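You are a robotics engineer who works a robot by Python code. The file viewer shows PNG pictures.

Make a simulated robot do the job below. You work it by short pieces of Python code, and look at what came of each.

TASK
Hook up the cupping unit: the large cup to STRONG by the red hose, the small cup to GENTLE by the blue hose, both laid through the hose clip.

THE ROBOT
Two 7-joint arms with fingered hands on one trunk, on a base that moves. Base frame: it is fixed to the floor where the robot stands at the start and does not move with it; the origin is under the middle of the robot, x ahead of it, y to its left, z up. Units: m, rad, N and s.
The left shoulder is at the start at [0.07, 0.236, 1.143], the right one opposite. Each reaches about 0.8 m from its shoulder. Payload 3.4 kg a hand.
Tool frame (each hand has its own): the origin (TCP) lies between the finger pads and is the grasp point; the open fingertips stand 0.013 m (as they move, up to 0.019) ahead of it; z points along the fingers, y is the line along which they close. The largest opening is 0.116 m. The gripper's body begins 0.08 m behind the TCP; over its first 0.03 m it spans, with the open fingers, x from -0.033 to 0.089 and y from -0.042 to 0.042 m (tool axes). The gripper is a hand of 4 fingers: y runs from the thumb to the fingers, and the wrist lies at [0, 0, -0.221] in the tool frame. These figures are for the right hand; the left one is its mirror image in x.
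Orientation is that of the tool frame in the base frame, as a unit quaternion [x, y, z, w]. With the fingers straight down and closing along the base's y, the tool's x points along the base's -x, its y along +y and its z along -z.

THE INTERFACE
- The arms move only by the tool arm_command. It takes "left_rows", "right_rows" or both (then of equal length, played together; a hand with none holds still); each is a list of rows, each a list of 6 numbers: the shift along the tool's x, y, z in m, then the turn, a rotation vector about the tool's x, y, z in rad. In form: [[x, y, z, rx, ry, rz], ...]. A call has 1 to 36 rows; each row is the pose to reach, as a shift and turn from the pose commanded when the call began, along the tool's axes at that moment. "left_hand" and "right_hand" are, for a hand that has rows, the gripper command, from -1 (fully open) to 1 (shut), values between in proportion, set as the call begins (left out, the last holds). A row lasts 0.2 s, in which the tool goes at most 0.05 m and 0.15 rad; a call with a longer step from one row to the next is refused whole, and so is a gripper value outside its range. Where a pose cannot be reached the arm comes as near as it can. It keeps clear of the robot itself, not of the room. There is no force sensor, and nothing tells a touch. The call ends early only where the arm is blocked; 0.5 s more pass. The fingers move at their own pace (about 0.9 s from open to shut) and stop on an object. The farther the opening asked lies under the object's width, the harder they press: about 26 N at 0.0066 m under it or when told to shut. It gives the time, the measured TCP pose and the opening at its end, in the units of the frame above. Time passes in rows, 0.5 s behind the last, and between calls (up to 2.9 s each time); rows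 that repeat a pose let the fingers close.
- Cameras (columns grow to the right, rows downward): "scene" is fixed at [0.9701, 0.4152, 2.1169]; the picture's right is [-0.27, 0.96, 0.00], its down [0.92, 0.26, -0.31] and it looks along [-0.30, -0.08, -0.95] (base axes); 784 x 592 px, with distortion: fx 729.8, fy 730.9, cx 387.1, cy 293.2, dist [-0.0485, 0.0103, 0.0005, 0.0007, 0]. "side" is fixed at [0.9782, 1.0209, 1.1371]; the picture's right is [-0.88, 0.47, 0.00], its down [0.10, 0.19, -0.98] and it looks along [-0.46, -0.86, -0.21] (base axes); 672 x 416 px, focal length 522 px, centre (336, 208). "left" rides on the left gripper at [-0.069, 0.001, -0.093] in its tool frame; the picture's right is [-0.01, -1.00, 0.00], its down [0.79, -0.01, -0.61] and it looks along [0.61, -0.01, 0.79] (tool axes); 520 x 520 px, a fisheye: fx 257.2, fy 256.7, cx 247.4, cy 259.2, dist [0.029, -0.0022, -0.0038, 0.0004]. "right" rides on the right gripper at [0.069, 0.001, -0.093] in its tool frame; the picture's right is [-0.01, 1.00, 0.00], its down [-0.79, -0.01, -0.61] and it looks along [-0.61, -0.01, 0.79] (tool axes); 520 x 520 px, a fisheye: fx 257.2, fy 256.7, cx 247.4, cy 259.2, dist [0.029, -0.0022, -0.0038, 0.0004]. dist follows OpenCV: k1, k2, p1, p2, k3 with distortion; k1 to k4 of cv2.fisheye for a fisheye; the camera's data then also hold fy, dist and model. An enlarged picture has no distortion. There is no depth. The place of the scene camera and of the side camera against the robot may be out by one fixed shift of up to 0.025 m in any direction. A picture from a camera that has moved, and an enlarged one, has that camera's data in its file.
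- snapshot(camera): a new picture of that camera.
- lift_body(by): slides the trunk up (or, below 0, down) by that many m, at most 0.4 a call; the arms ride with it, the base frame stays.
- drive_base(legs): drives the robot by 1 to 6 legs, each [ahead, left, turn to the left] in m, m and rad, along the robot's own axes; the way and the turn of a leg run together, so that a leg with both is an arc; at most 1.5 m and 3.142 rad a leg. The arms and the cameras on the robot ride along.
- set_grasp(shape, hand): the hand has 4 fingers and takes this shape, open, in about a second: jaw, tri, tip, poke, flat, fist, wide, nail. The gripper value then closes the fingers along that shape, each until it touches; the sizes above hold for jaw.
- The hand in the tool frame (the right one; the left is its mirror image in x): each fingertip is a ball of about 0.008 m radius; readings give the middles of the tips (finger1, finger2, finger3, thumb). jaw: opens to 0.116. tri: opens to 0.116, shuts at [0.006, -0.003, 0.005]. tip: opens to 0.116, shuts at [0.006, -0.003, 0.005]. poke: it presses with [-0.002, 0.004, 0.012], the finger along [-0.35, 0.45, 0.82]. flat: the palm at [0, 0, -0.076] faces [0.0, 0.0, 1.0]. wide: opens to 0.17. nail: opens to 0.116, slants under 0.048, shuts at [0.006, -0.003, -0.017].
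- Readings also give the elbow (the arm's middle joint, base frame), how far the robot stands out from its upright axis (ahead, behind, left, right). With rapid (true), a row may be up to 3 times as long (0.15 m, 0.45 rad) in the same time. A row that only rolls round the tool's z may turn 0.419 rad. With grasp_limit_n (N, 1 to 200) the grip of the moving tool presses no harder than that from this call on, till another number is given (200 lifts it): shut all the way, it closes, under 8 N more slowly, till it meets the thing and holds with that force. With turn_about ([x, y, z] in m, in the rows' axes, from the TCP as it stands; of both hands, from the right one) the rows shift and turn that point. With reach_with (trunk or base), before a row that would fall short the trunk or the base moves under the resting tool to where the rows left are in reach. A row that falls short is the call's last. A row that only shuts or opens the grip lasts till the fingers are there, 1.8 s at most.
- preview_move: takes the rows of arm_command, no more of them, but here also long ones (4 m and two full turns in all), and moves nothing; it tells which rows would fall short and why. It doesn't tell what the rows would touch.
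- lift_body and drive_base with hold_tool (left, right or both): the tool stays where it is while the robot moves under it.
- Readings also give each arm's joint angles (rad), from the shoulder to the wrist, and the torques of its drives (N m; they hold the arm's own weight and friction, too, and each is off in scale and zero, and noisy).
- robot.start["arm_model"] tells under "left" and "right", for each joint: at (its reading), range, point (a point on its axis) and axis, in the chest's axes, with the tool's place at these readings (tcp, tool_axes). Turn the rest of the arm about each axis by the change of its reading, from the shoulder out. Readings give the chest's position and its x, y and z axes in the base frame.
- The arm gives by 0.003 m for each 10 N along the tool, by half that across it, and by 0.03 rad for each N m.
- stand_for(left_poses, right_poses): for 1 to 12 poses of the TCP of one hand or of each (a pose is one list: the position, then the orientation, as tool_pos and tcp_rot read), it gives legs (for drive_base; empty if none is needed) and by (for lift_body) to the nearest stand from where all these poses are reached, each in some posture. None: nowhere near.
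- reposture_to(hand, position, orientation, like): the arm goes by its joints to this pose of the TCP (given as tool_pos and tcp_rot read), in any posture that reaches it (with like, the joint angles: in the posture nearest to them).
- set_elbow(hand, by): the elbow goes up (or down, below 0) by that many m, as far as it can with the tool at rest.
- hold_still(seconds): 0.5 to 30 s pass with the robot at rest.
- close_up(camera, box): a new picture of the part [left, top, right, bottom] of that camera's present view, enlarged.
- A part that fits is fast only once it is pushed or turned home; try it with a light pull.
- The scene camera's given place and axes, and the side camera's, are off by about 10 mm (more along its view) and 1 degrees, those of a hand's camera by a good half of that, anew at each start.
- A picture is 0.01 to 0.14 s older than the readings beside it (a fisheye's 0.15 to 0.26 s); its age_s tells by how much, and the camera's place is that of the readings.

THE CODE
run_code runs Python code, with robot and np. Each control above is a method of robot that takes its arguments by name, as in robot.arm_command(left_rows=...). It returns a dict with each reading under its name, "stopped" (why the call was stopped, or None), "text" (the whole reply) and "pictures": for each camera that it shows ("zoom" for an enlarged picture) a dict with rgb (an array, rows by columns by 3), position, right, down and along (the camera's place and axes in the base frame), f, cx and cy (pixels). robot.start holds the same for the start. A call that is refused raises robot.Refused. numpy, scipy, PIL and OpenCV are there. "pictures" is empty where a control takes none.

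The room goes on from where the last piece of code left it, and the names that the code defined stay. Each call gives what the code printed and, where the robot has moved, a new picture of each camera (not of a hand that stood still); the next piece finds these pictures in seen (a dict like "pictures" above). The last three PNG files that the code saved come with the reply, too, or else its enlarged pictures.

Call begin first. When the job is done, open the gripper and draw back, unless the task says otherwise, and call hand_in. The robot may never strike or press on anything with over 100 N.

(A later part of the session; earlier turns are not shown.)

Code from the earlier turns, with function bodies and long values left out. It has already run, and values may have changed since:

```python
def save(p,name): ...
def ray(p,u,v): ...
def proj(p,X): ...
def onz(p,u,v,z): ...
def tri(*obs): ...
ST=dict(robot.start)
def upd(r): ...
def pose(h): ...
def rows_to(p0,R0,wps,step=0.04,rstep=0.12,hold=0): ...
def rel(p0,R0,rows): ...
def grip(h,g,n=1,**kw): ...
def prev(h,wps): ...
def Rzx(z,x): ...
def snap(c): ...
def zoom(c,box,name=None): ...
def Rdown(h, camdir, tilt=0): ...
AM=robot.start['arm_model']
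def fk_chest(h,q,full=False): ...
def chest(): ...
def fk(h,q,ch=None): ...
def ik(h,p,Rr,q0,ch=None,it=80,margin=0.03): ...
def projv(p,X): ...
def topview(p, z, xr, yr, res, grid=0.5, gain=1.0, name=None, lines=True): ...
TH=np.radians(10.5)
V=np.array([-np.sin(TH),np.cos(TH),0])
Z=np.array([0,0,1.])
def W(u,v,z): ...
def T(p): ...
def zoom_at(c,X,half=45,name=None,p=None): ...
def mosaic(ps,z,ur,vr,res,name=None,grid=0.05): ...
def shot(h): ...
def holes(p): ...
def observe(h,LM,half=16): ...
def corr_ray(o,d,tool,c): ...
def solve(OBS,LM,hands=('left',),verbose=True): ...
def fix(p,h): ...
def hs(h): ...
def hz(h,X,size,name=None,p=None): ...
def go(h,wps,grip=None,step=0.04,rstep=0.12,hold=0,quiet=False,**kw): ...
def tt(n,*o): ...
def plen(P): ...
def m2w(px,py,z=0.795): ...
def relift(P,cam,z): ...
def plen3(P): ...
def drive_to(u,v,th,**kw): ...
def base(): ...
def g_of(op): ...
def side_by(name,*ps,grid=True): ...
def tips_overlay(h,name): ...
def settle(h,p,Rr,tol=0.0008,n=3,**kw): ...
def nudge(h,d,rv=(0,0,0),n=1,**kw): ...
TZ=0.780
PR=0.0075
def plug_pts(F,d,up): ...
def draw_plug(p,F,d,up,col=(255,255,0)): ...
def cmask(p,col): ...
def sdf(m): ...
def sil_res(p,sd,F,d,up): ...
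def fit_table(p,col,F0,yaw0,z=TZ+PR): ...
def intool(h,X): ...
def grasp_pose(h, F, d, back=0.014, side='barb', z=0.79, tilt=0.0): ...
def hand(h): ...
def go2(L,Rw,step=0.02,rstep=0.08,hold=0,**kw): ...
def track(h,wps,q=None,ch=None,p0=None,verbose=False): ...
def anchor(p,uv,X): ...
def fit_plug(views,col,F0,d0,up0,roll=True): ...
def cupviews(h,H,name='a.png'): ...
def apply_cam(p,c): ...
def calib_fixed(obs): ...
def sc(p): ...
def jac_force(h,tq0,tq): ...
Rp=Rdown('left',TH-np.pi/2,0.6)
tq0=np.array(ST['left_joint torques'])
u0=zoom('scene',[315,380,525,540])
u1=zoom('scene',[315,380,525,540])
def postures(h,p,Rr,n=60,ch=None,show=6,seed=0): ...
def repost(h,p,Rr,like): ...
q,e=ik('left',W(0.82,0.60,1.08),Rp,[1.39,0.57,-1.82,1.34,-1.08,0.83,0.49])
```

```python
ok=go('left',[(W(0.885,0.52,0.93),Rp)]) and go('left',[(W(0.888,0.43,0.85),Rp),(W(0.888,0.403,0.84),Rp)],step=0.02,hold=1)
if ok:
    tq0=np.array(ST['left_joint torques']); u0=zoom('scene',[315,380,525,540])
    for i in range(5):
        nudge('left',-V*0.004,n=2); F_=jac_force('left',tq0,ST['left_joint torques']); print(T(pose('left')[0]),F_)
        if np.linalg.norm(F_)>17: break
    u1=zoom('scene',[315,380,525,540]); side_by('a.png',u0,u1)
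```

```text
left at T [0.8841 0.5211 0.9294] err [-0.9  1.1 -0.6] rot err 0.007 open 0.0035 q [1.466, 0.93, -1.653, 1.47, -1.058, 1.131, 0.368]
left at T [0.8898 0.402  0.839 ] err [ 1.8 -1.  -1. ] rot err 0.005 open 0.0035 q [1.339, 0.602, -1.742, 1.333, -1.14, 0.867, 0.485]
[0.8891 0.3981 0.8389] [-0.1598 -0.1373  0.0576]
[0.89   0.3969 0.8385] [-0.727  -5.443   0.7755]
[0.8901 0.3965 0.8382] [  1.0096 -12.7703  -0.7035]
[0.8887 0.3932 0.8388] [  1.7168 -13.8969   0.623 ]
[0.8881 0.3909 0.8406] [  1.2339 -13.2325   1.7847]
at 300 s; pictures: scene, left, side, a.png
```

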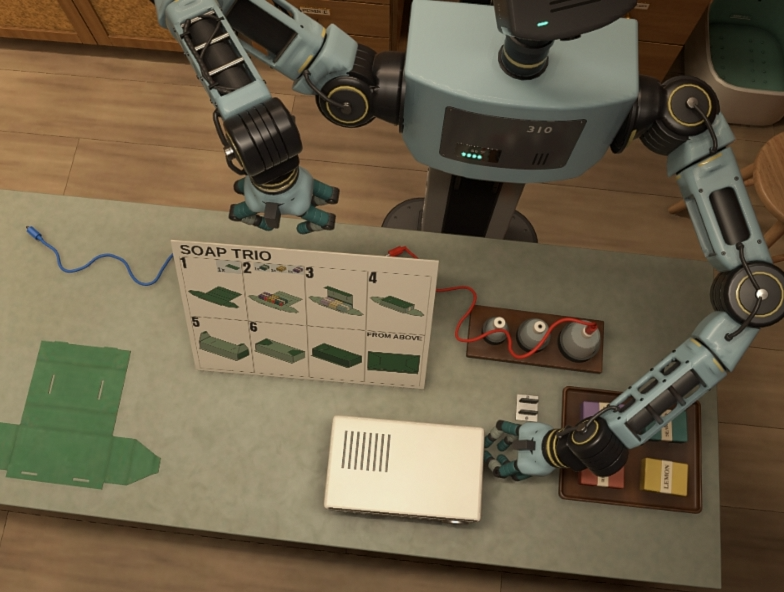

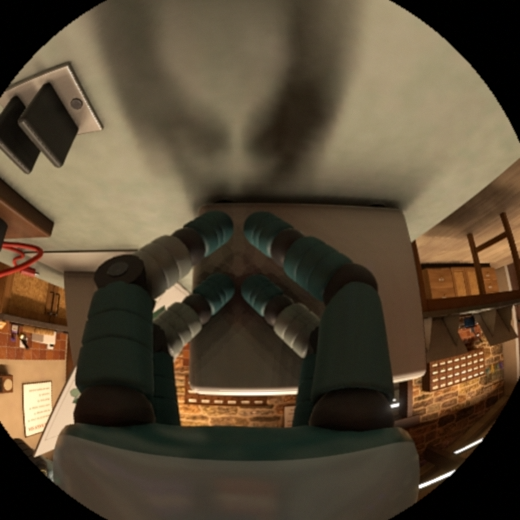

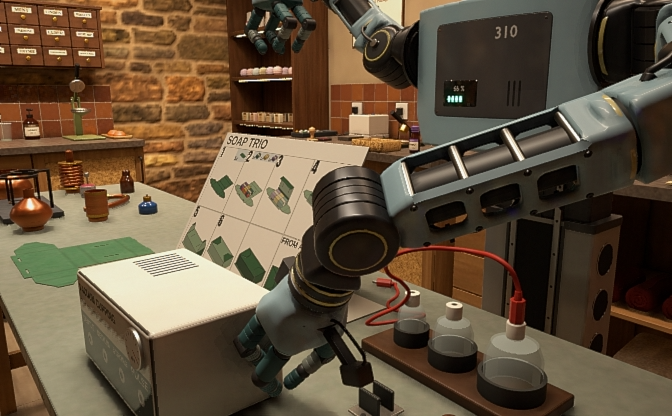

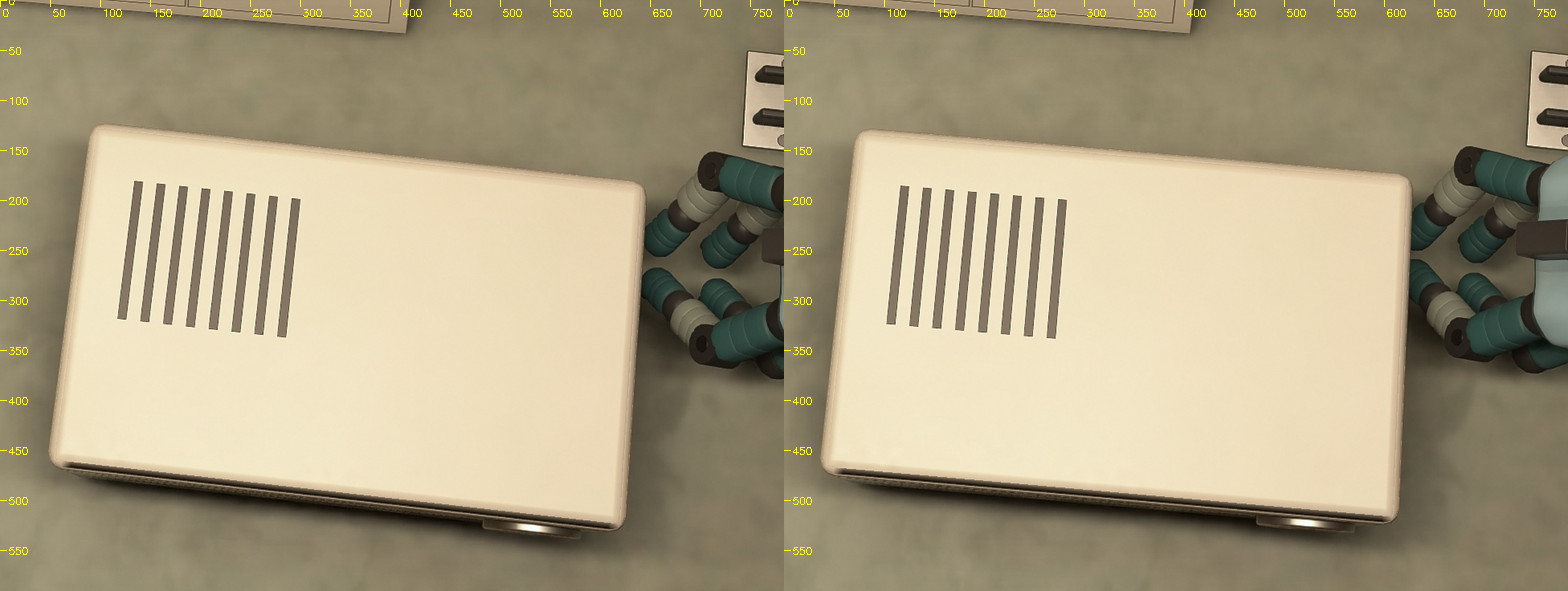

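```python
go('left',[(W(0.888,0.43,0.86),Rp),(W(0.86,0.50,0.97),Rp),(W(0.78,0.60,1.10),Rdown('left',TH-1.0,0.2)),(W(0.72,0.58,1.14),Rdown('left',TH-0.8,0.0))])
drive_to(0.14,0.08,0)
print(T(pose('left')[0]),T(pose('right')[0]))
upd(robot.set_grasp(shape='nail',hand='left'))
go('left',[(W(0.50,0.25,1.08),Rdown('left',TH-0.8,0.0))])
go('right',[(W(0.47,-0.12,1.12),Rdown('right',TH,0))])
pl=hz('left',W(0.54,0.2,0.79),0.3); pr_=hz('right',W(0.56,0.0,0.79),0.3)
mosaic([hs('right'),pr_,pl],0.787,(0.45,0.75),(-0.2,0.6),0.0008,'a.png');
```

```text
left at T [0.7202 0.5729 1.1417] err [ 0.2 -7.1  1.7] rot err 0.007 open 0.0036 q [2.136, 1.126, -1.599, 2.101, -1.11, 1.85, 1.808]
base T [0.1518 0.0781] heading 0.0007 chest z 1.189 out [0.418, 0.263, 0.534, 0.532]
[0.5119 0.3105 1.1415] [ 0.4357 -0.2206  1.1806]
left at T [0.5    0.2482 1.0818] err [ 0.  -1.8  1.8] rot err 0.001 open 0.1159 q [2.03, 0.993, -1.644, 2.231, -1.183, 1.663, 2.019]
right at T [ 0.4719 -0.119   1.1175] err [ 1.9  1.  -2.5] rot err 0.006 open 0.0305 q [-0.147, 2.334, 0.623, 2.274, 2.391, -1.356, -0.654]
at 310 s; pictures: scene, right, left, side, a.png
```

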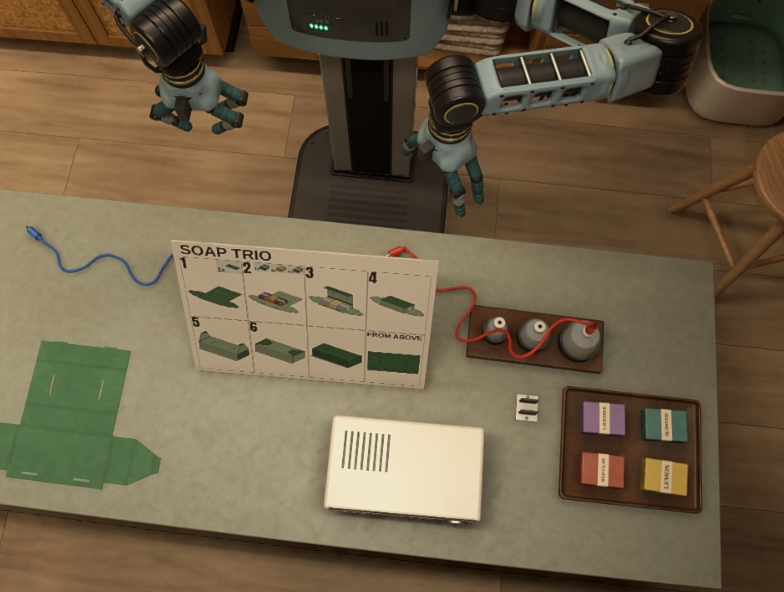

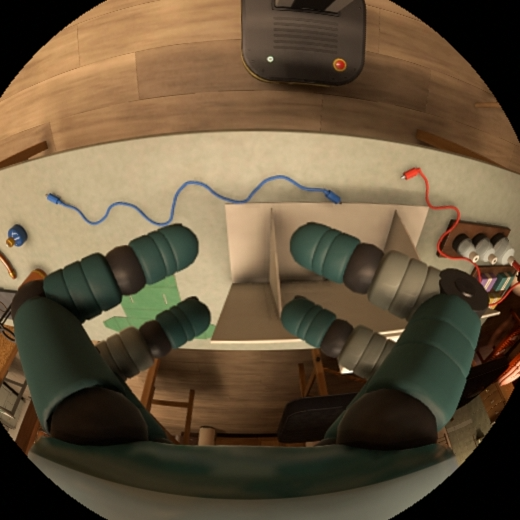

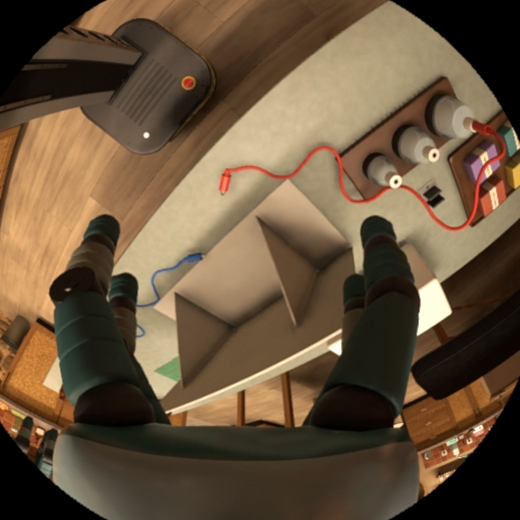

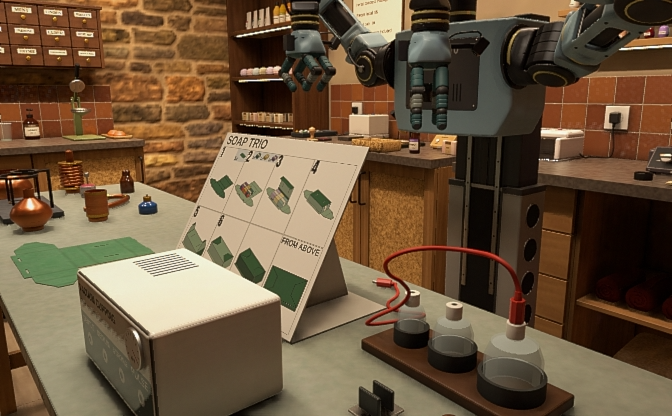

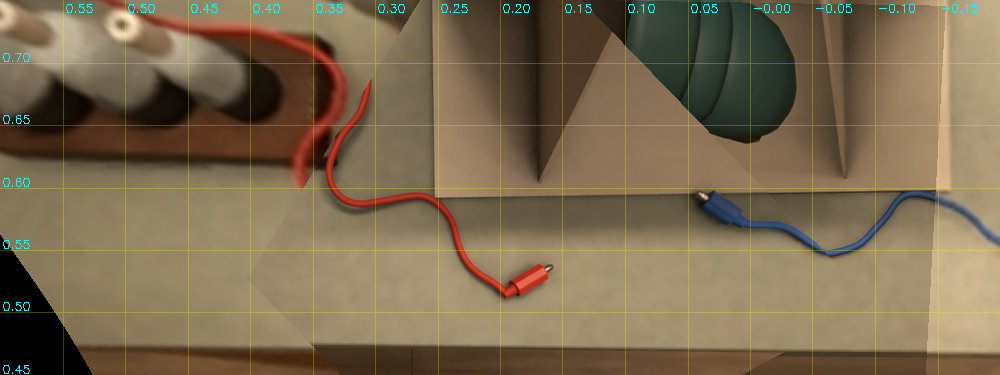

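```python
def look_plug(h,col,F,yaw,size=0.07):
    d=np.array([np.cos(yaw),np.sin(yaw),0]); p=hz(h,F-d*0.013,size); F,d,yaw=fit_table(p,col,F,yaw); return F,d,yaw,draw_plug(p,F,d,Z)
def hover(h,col,F,yaw,side,back=0.014,op=0.027,zs=(0.83,0.79)):
    ims=[]; F=np.array(F,float); F[2]=TZ+PR; d=np.array([np.cos(yaw),np.sin(yaw),0])
    for z in zs:
        p,Rr=grasp_pose(h,F,d,back,side,z)
        assert go(h,[(p,Rr)],grip=g_of(op),step=0.025,hold=2)
        F,d,yaw,im=look_plug(h,col,F,yaw); ims.append(im); print('in tool',intool(h,F))
    side_by('a.png',*ims); return F,d,yaw
def descend(h,col,F,yaw,side,back=0.014):
    d=np.array([np.cos(yaw),np.sin(yaw),0]); p,Rr=grasp_pose(h,F,d,back,side,0.777)
    assert go(h,[(p,Rr)],step=0.005,hold=1,quiet=True)
    F,d,yaw,im=look_plug(h,col,F,yaw); p,Rr=grasp_pose(h,F,d,back,side,0.7725)
    assert go(h,[(p,Rr)],step=0.003,hold=1,quiet=True); hand(h)
    nudge(h,-Z*min(0.005,max(0.001,pose(h)[0][2]-0.7695)),n=2); hand(h)
    F,d,yaw,im2=look_plug(h,col,F,yaw); print('in tool',intool(h,F)); side_by('a.png',im,im2); return F,d,yaw
grip('left',g_of(0.027),6,grasp_limit_n=200)
upd(robot.lift_body(by=-0.08))
go('left',[(W(0.51,0.20,0.90),Rdown('left',TH-0.96,0))])
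Fq,dq,yq=hover('left','red',W(0.534,0.165,0),TH-0.96,'hose')
```

```text
left at T [0.5118 0.2017 0.9007] err [1.8 1.7 0.7] rot err 0.003 open 0.0271 q [1.833, 0.812, -1.782, 2.215, -1.442, 1.45, 1.988]
left at T [0.5133 0.1921 0.8281] err [-1.8  0.  -1.9] rot err 0.002 open 0.0271 q [1.717, 0.742, -1.909, 2.175, -1.62, 1.314, 2.032]
red F [0.5309 0.1715 0.7875] yawT -1.037 med res 0.45
in tool [ 0.027  -0.0027  0.0405]
left at T [0.5131 0.199  0.7904] err [-1.  -0.9  0.4] rot err 0.005 open 0.0271 q [1.644, 0.749, -1.967, 2.154, -1.726, 1.248, 1.96]
red F [0.5321 0.1689 0.7875] yawT -1.044 med res 0.35
in tool [ 0.0356 -0.0009  0.003 ]
at 318 s; pictures: scene, right, left, side, a.png
```

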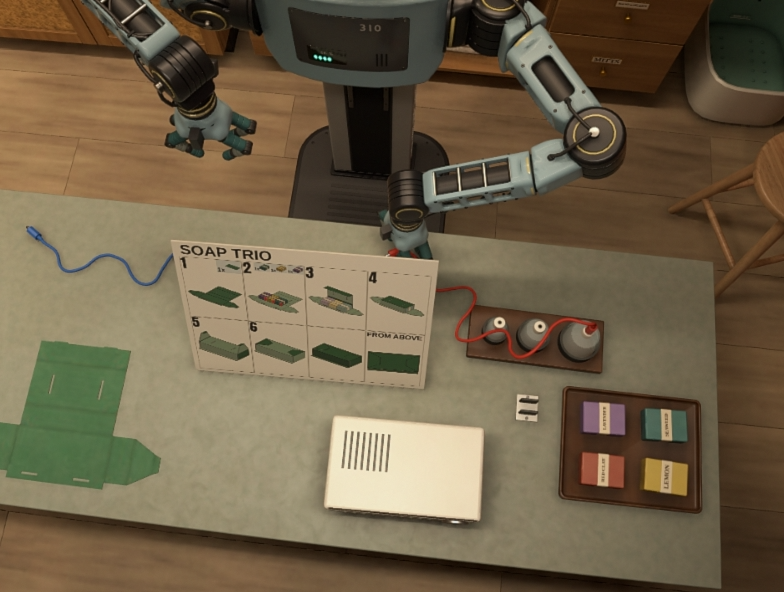

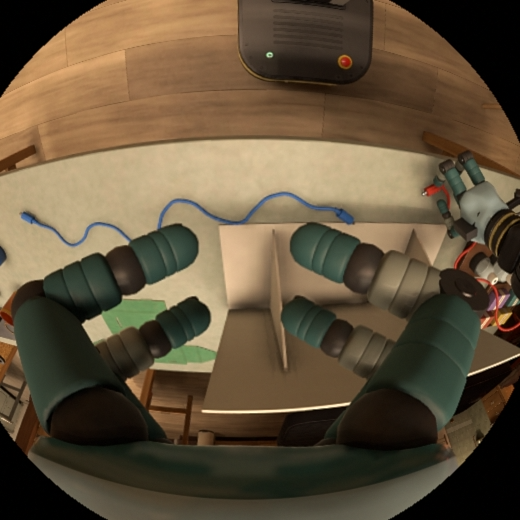

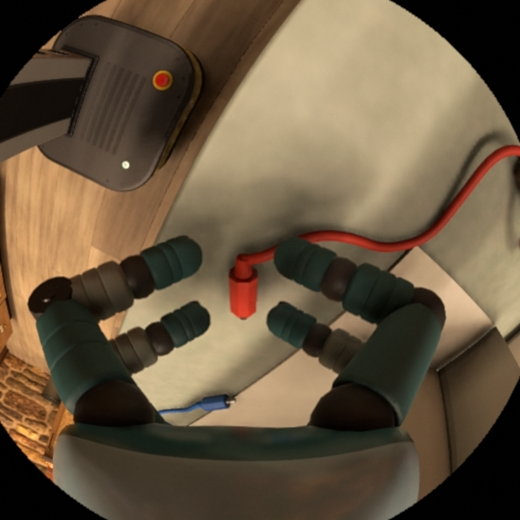

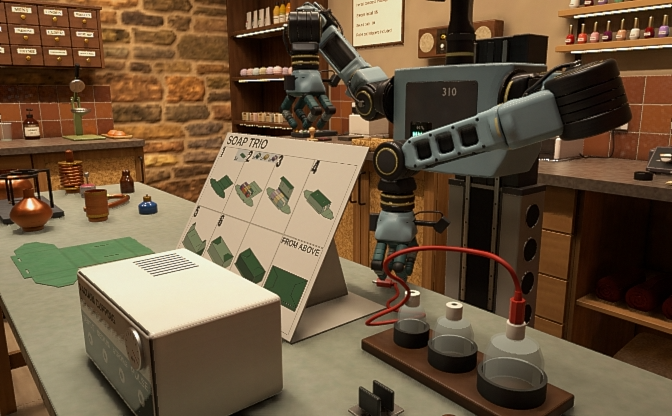

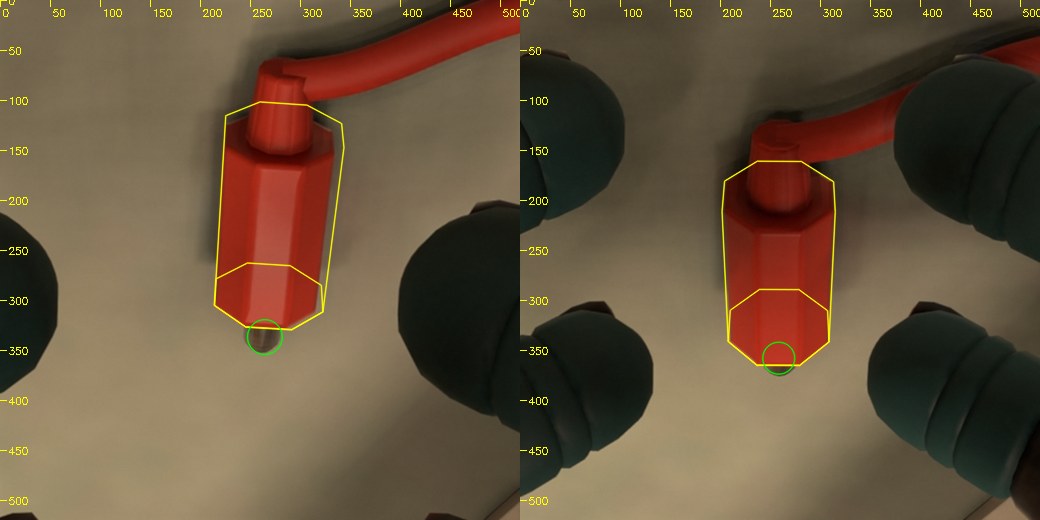

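```python
Fq,dq,yq=descend('left','red',Fq,yq,'hose',0.016)
def close_lift(h,lim=8,up=0.024):
    grip(h,1.0,6,grasp_limit_n=lim); hand(h); P=lambda:pose(h)[0]+pose(h)[1].apply([0,0,-0.017])
    p1=hz(h,P(),0.09); nudge(h,Z*up,n=3); hand(h); p2=hz(h,P(),0.09); side_by('b.png',p1,p2)
close_lift('left')
```

```text
red F [0.5314 0.1716 0.7875] yawT -1.048 med res 0.31
left T [0.5119 0.2011 0.7722] open 0.0271 tips [[-19.2, 21.0, -16.9], [19.2, 20.7, -18.0], [18.7, -21.2, -18.8], [-17.9, -21.6, -17.9]] tq [14.18, 0.47, 4.78, 0.12, 0.13, -0.02, -0.03]
left T [0.512  0.2014 0.7702] open 0.0273 tips [[-18.9, 21.3, -17.4], [19.2, 20.7, -18.0], [18.7, -21.2, -18.8], [-17.9, -21.6, -17.9]] tq [13.0, -0.39, 3.83, -0.63, -0.02, 0.02, -0.06]
red F [0.5319 0.1715 0.7875] yawT -1.045 med res 0.44
in tool [ 0.0359 -0.0022 -0.0172]
left T [0.5139 0.2026 0.7706] open 0.0031 tips [[-18.9, 6.3, -19.9], [19.3, 12.9, -18.7], [18.5, -13.0, -17.7], [-18.2, -5.7, -19.3]] tq [13.34, 0.44, 4.29, 0.17, 0.11, -0.01, 0.04]
left T [0.5132 0.2025 0.7945] open 0.0027 tips [[-18.9, 6.3, -19.9], [19.3, 12.9, -18.7], [18.5, -13.0, -17.7], [-18.2, -5.7, -19.3]] tq [15.0, -0.71, 5.37, -0.6, 0.16, 0.09, 0.05]
at 323 s; pictures: scene, left, side, a.png, b.png
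```

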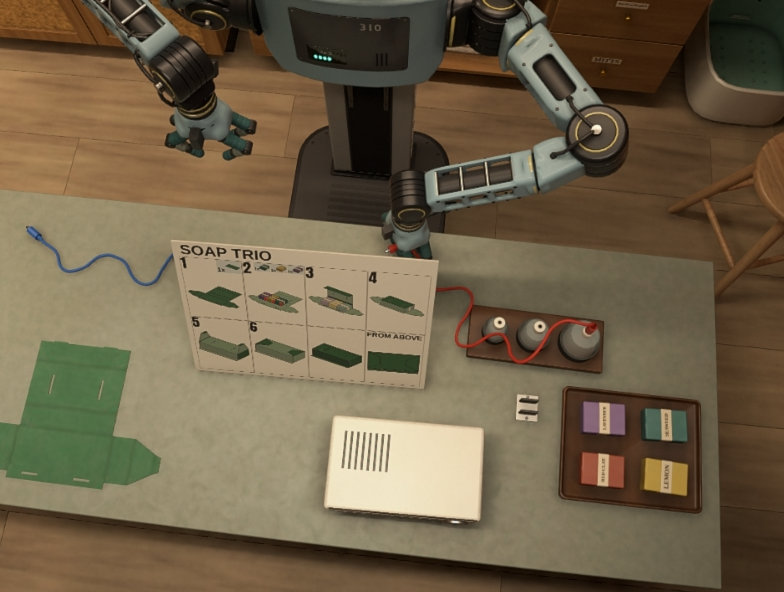

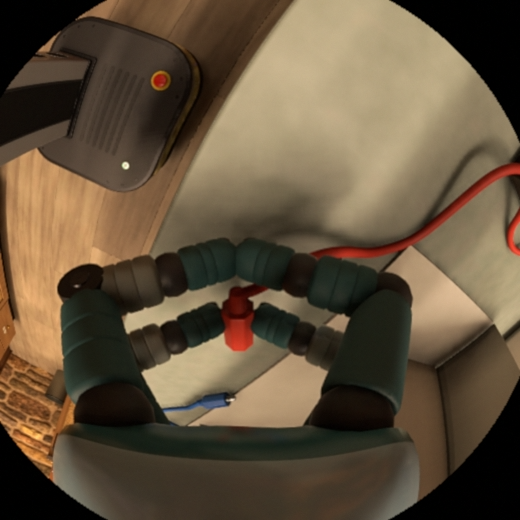

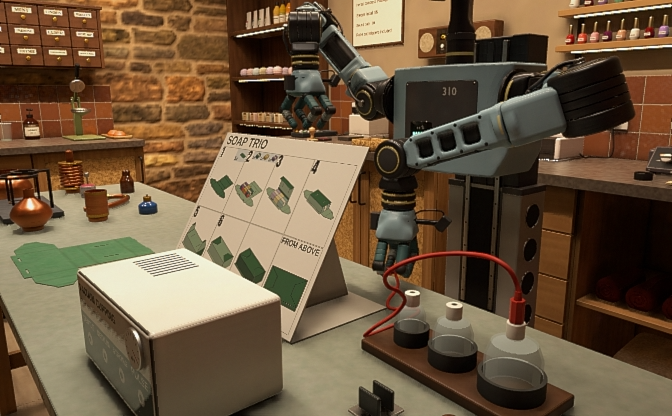

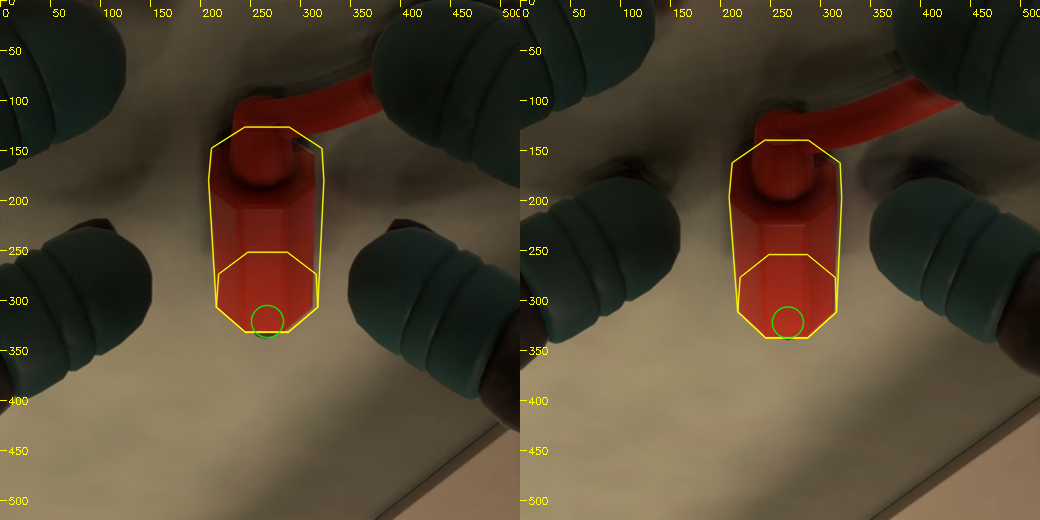

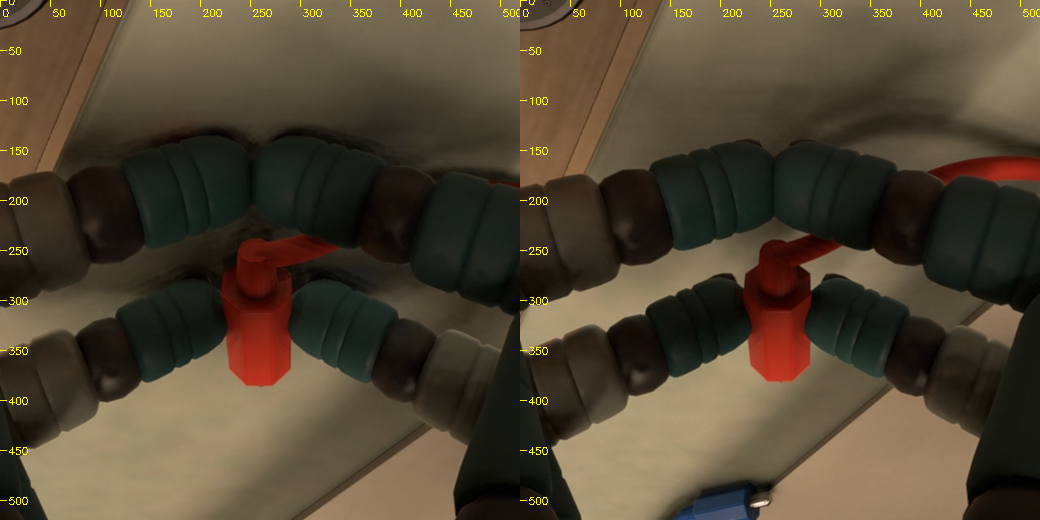

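```python
go('right',[(W(0.42,-0.20,1.13),Rdown('right',TH,0))])
Rl=pose('left')[1]
go('left',[(W(0.51,0.22,0.95),Rl)],step=0.02)
upd(robot.lift_body(by=0.25)); base(); hand('left')
```

```text
right at T [ 0.4239 -0.1993  1.1314] err [3.9 0.7 1.4] rot err 0.007 open 0.0305 q [0.209, 2.051, 0.564, 2.166, 2.436, -1.848, -0.763]
left at T [0.5116 0.2214 0.9482] err [ 1.6  1.4 -1.8] rot err 0.004 open 0.0027 q [1.932, 0.895, -1.726, 2.224, -1.318, 1.532, 1.836]
base T [0.1517 0.0781] heading 0.0007 chest z 1.3591 out [0.435, 0.263, 0.496, 0.548]
left T [0.5107 0.2213 1.1961] open 0.0027 tips [[-18.9, 6.3, -19.9], [19.3, 12.9, -18.7], [18.5, -13.0, -17.7], [-18.2, -5.7, -19.3]] tq [13.98, -0.7, 5.15, -1.96, 0.19, 0.04, -0.1]
at 330 s; pictures: scene, right, left, side
```

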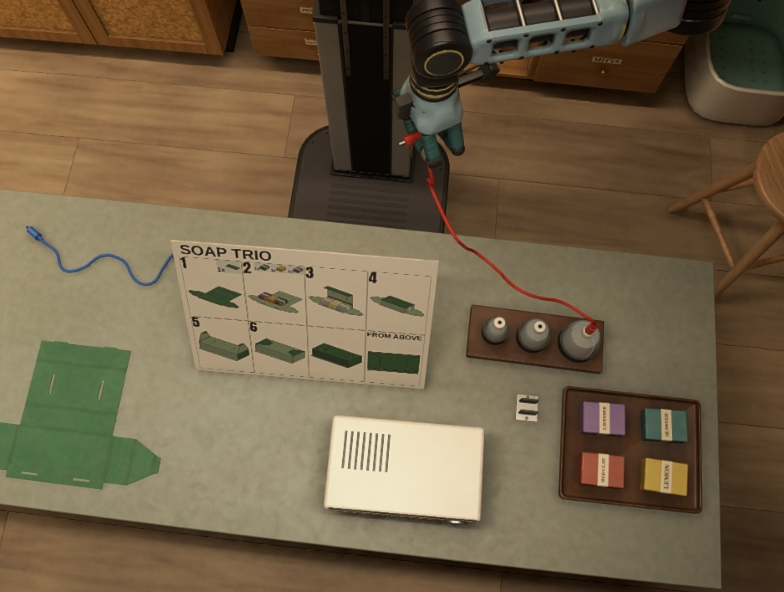

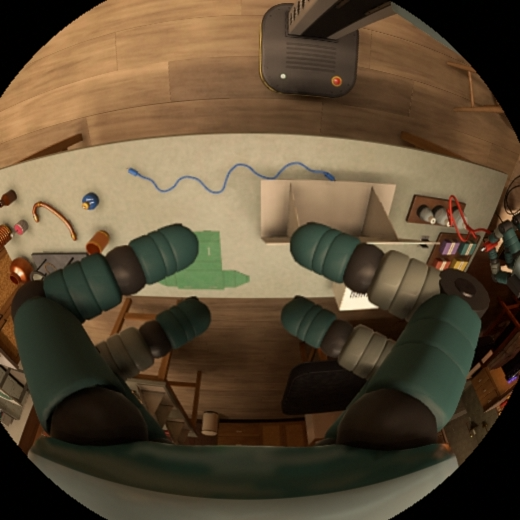

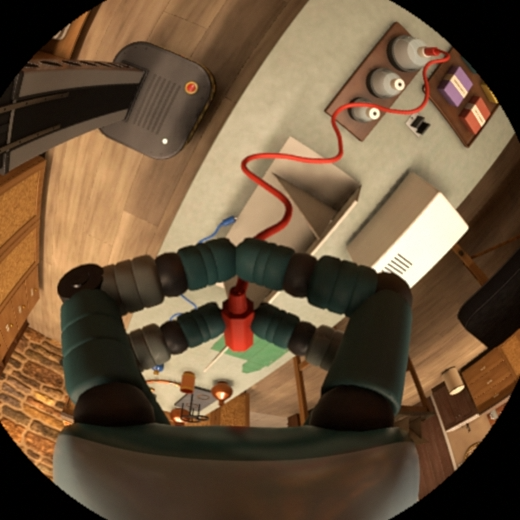

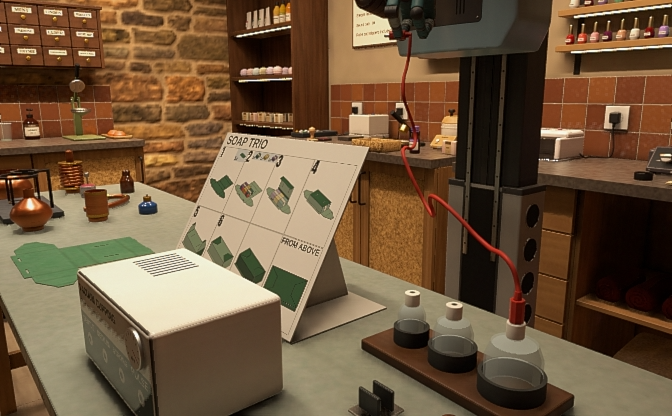

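```python
go('left',[(W(0.55,0.20,1.26),Rl)],step=0.02)
drive_to(0.40,0.335,0); hand('left')
Rl2=Rdown('left',TH-1.3,0)
go('left',[(W(0.90,0.46,1.22),Rl2),(W(0.95,0.465,1.15),Rl2)],step=0.02)
upd(robot.lift_body(by=-0.2)); base(); hand('left'); print(T(pose('right')[0]),T(ST['left_elbow']))
```

```text
left at T [0.5489 0.1992 1.2611] err [-1.1 -0.8  1.1] rot err 0.002 open 0.0027 q [2.009, 0.744, -1.649, 1.976, -1.19, 1.641, 1.763]
base T [0.4028 0.3407] heading -0.0123 chest z 1.3579 out [0.472, 0.263, 0.461, 0.549]
left T [0.8032 0.4578 1.2619] open 0.0027 tips [[-18.9, 6.3, -19.9], [19.3, 12.9, -18.7], [18.5, -13.0, -17.7], [-18.2, -5.7, -19.3]] tq [14.43, -1.06, 5.52, -3.02, 0.11, 0.04, -0.04]
left at T [0.9498 0.4651 1.15  ] err [-0.2  0.1  0. ] rot err 0.002 open 0.0027 q [1.721, 0.499, -1.751, 1.37, -1.422, 1.492, 1.134]
base T [0.4028 0.3407] heading -0.0123 chest z 1.1597 out [0.619, 0.263, 0.413, 0.548]
left T [0.9505 0.4649 0.9512] open 0.0027 tips [[-18.9, 6.3, -19.9], [19.3, 12.9, -18.7], [18.5, -13.0, -17.7], [-18.2, -5.7, -19.3]] tq [19.77, 0.14, 5.83, -1.37, 0.09, -0.07, -0.02]
[0.6762 0.0597 1.1843] [0.7287 0.6752 1.1972]
at 341 s; pictures: scene, right, left, side
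```

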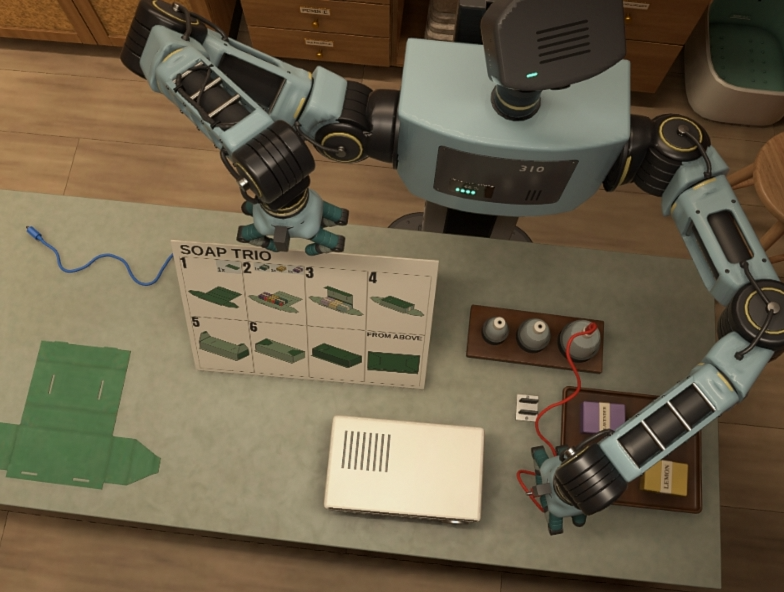

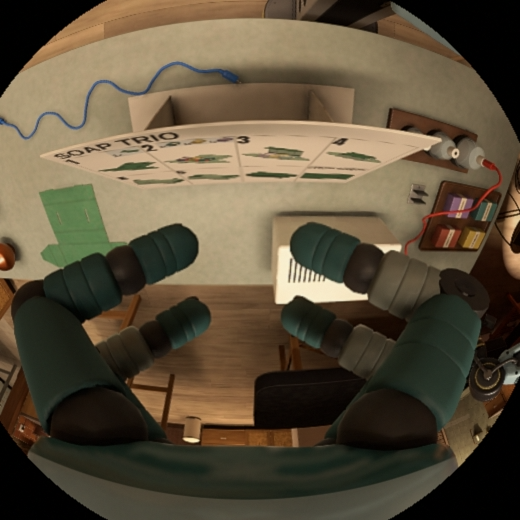

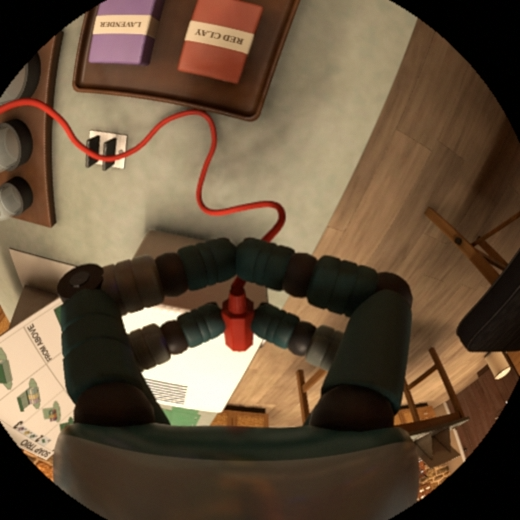

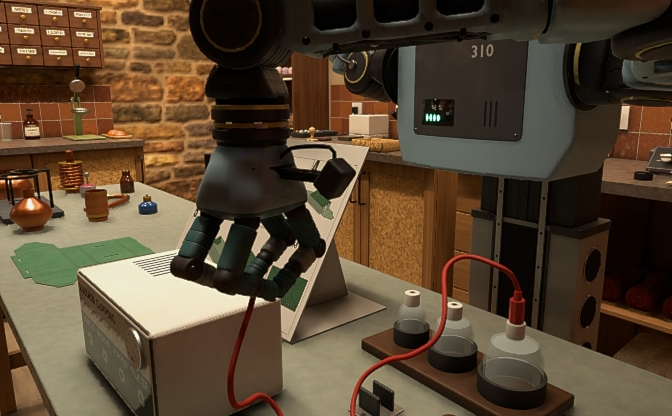

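```python
Ra=Rdown('left',TH-2.4,0); Rb=Rdown('left',TH-3.5,0); Rc=Rdown('left',TH-4.6,0)
wps=[(W(0.97,0.49,0.97),Ra),(W(0.99,0.51,0.96),Rb),(W(1.0,0.53,0.94),Rc)]
track('left',wps+[(W(1.01,0.57,0.78),Rc)]); prev('left',wps+[(W(1.01,0.57,0.78),Rc)]);
```

```text
[ 1.34  0.4  -1.73  0.76 -1.53  1.25 -2.65] worst 0.0002 maxstep 0.1 min|q6| 1.25 elbow [0.73 0.65 1.1 ] wrist [1.01 0.57 1.  ]
left hand would fall short: row 3, 4 (row 3: joint 3, 7 at its end (1 is at the shoulder); short by 0.003 m and 0.628 rad; another posture of the arm reaches the last pose; with reach_with the robot looks for a place from which the rows are in reach)
left fingertips at the last pose, as now bent (base frame): [[0.9, 0.728, 0.797], [0.895, 0.767, 0.796], [0.87, 0.759, 0.796], [0.888, 0.726, 0.797]]
at 341 s; pictures: scene, side
```

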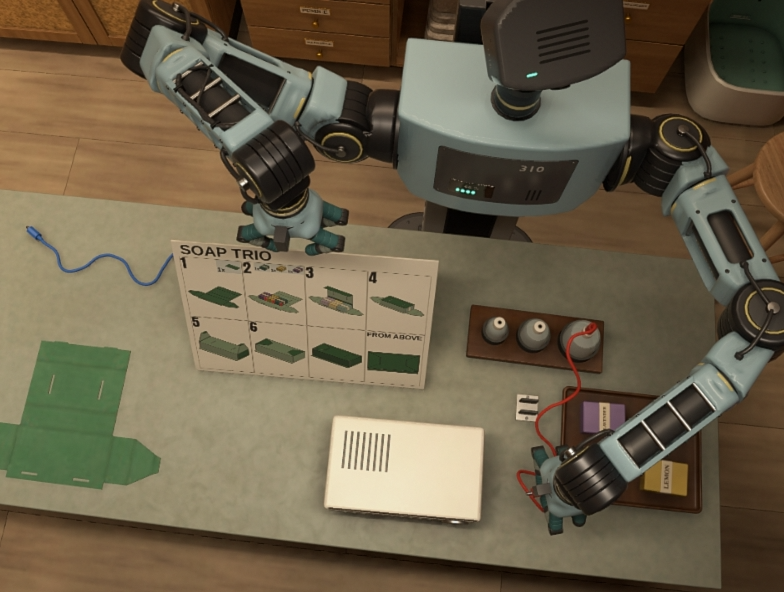

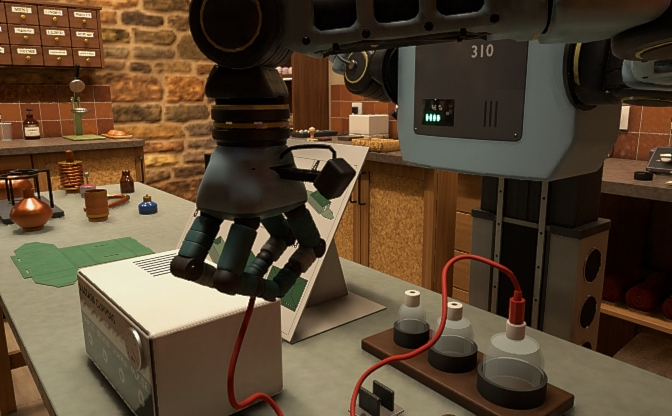

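```python
ok=go('left',[(W(0.97,0.49,0.97),Ra)],step=0.02) and go('left',[(W(0.99,0.51,0.96),Rb)],step=0.02) and go('left',[(W(1.0,0.53,0.93),Rdown('left',TH-4.45,0))],step=0.02)
Rc=Rdown('left',TH-4.45,0)
if ok: go('left',[(W(1.012,0.57,0.83),Rc)],step=0.015)
```

```text
left at T [0.9702 0.491  0.9683] err [ 0.2  1.  -1.7] rot err 0.008 open 0.0027 q [1.712, 0.506, -1.696, 1.264, -1.433, 1.555, -0.079]
left at T [0.9906 0.5082 0.9586] err [ 0.6 -1.8 -1.4] rot err 0.007 open 0.0027 q [1.665, 0.489, -1.66, 1.15, -1.478, 1.562, -1.257]
left at T [0.9988 0.5295 0.9304] err [-1.2 -0.5  0.4] rot err 0.006 open 0.0027 q [1.6, 0.51, -1.649, 1.105, -1.52, 1.524, -2.283]
left at T [1.0118 0.5713 0.8302] err [-0.2  1.3  0.2] rot err 0.006 open 0.0027 q [1.422, 0.485, -1.682, 0.913, -1.567, 1.34, -2.429]
at 351 s; pictures: scene, left, side
```

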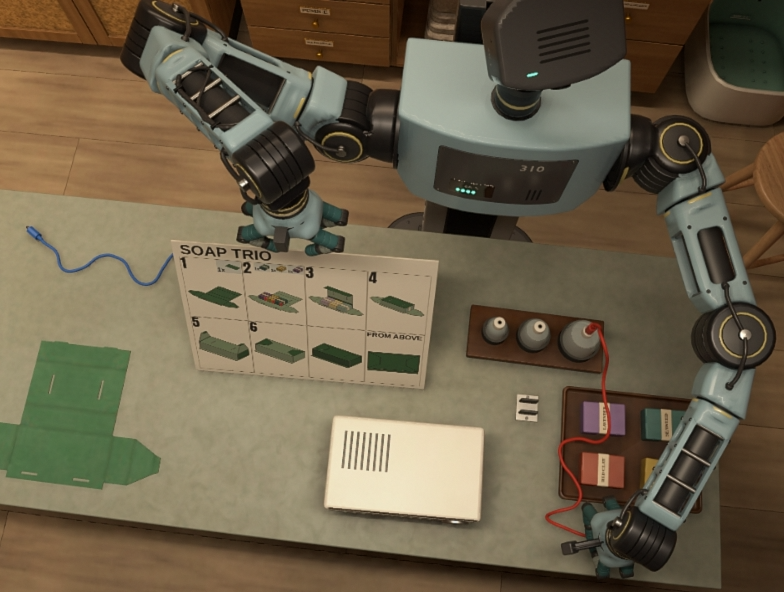

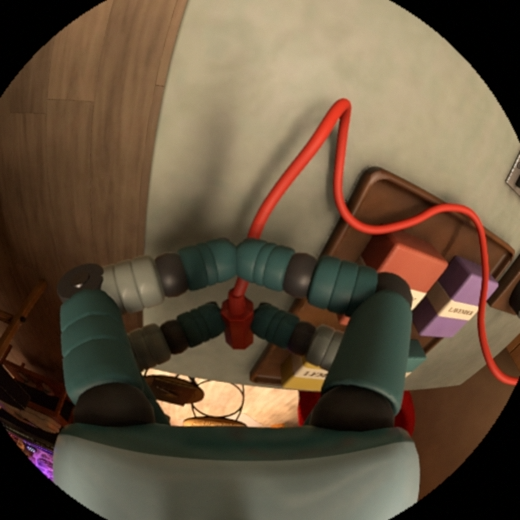

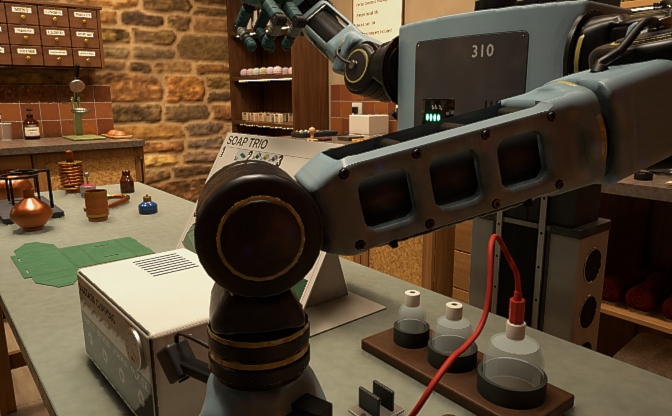

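```python
go('left',[(W(1.012,0.575,0.777),Rc)],step=0.01); hand('left')
grip('left',g_of(0.018),3); nudge('left',-Z*0.003); grip('left',g_of(0.032),3)
go('left',[(W(1.012,0.575,0.86),Rc)],step=0.02)
go('left',[(W(0.99,0.56,1.0),Rc)],step=0.03)
```

```text
left at T [1.0129 0.5758 0.7779] err [0.9 0.8 0.9] rot err 0.002 open 0.0026 q [1.326, 0.414, -1.688, 0.764, -1.571, 1.257, -2.506]
left T [1.0129 0.5758 0.7779] open 0.0026 tips [[-18.9, 6.3, -19.9], [19.3, 12.9, -18.7], [18.5, -13.0, -17.7], [-18.2, -5.7, -19.3]] tq [20.53, -0.05, 3.81, -1.04, 0.25, 0.08, -0.04]
left at T [1.0112 0.5775 0.8596] err [-0.8  2.5 -0.4] rot err 0.006 open 0.0317 q [1.501, 0.513, -1.721, 0.948, -1.511, 1.388, -2.431]
left at T [0.9903 0.5583 1.0031] err [ 0.3 -1.7  3.1] rot err 0.005 open 0.0317 q [1.738, 0.588, -1.637, 1.148, -1.456, 1.648, -2.313]
at 363 s; pictures: scene, left, side
```

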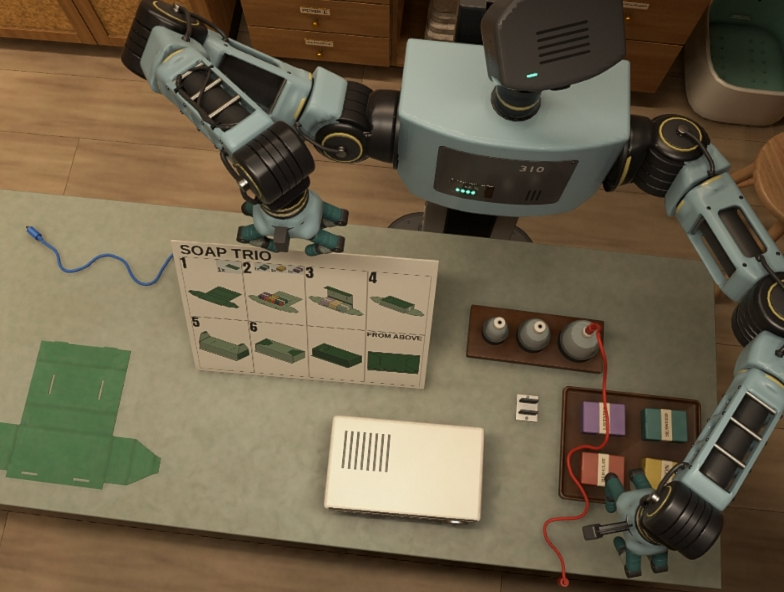

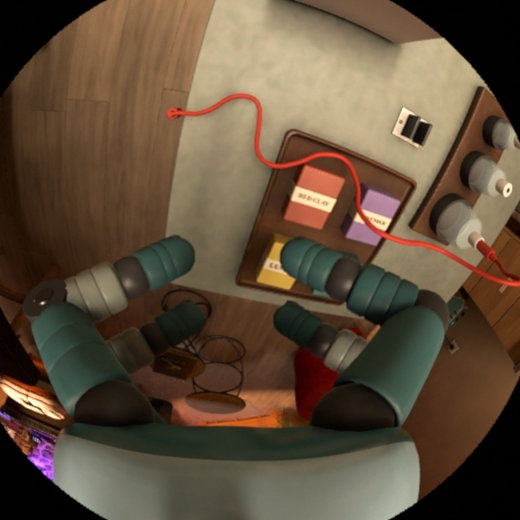

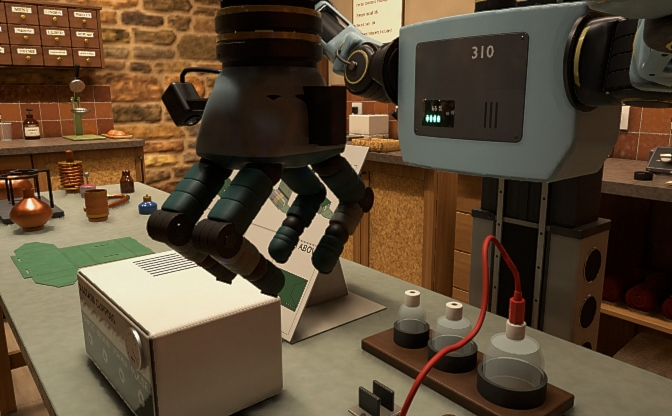

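```python
z0=zoom('scene',[500,490,640,592])
go('left',[(W(0.92,0.56,1.10),Rdown('left',TH-3.0,0))]) and go('left',[(W(0.74,0.58,1.14),Rdown('left',TH-1.3,0))])
drive_to(0.16,-0.25,0)
z1=zoom('scene',[500,490,640,592]); side_by('b.png',z0,z1)
print(T(pose('left')[0]),T(pose('right')[0]),ST['right_joint angles'])
pr_=hz('right',W(0.55,-0.48,0.79),0.25)
mosaic([hs('right'),pr_],0.787,(0.45,0.75),(-0.7,0.1),0.0008,'a.png');
```

```text
left at T [0.9221 0.5597 1.0998] err [ 2.1 -0.3 -0.2] rot err 0.007 open 0.0317 q [1.957, 0.738, -1.618, 1.435, -1.312, 1.817, -0.693]
left at T [0.7407 0.5801 1.1381] err [ 0.7  0.1 -1.9] rot err 0.005 open 0.0317 q [2.29, 1.166, -1.639, 2.124, -1.0, 1.909, 1.326]
base T [ 0.1693 -0.2474] heading 0.0047 chest z 1.1573 out [0.416, 0.263, 0.543, 0.545]
[0.5059 0.0042 1.1374] [ 0.4486 -0.516   1.1836] [0.211, 2.059, 0.562, 2.162, 2.44, -1.85, -0.766]
at 373 s; pictures: scene, right, left, side, b.png, a.png
```

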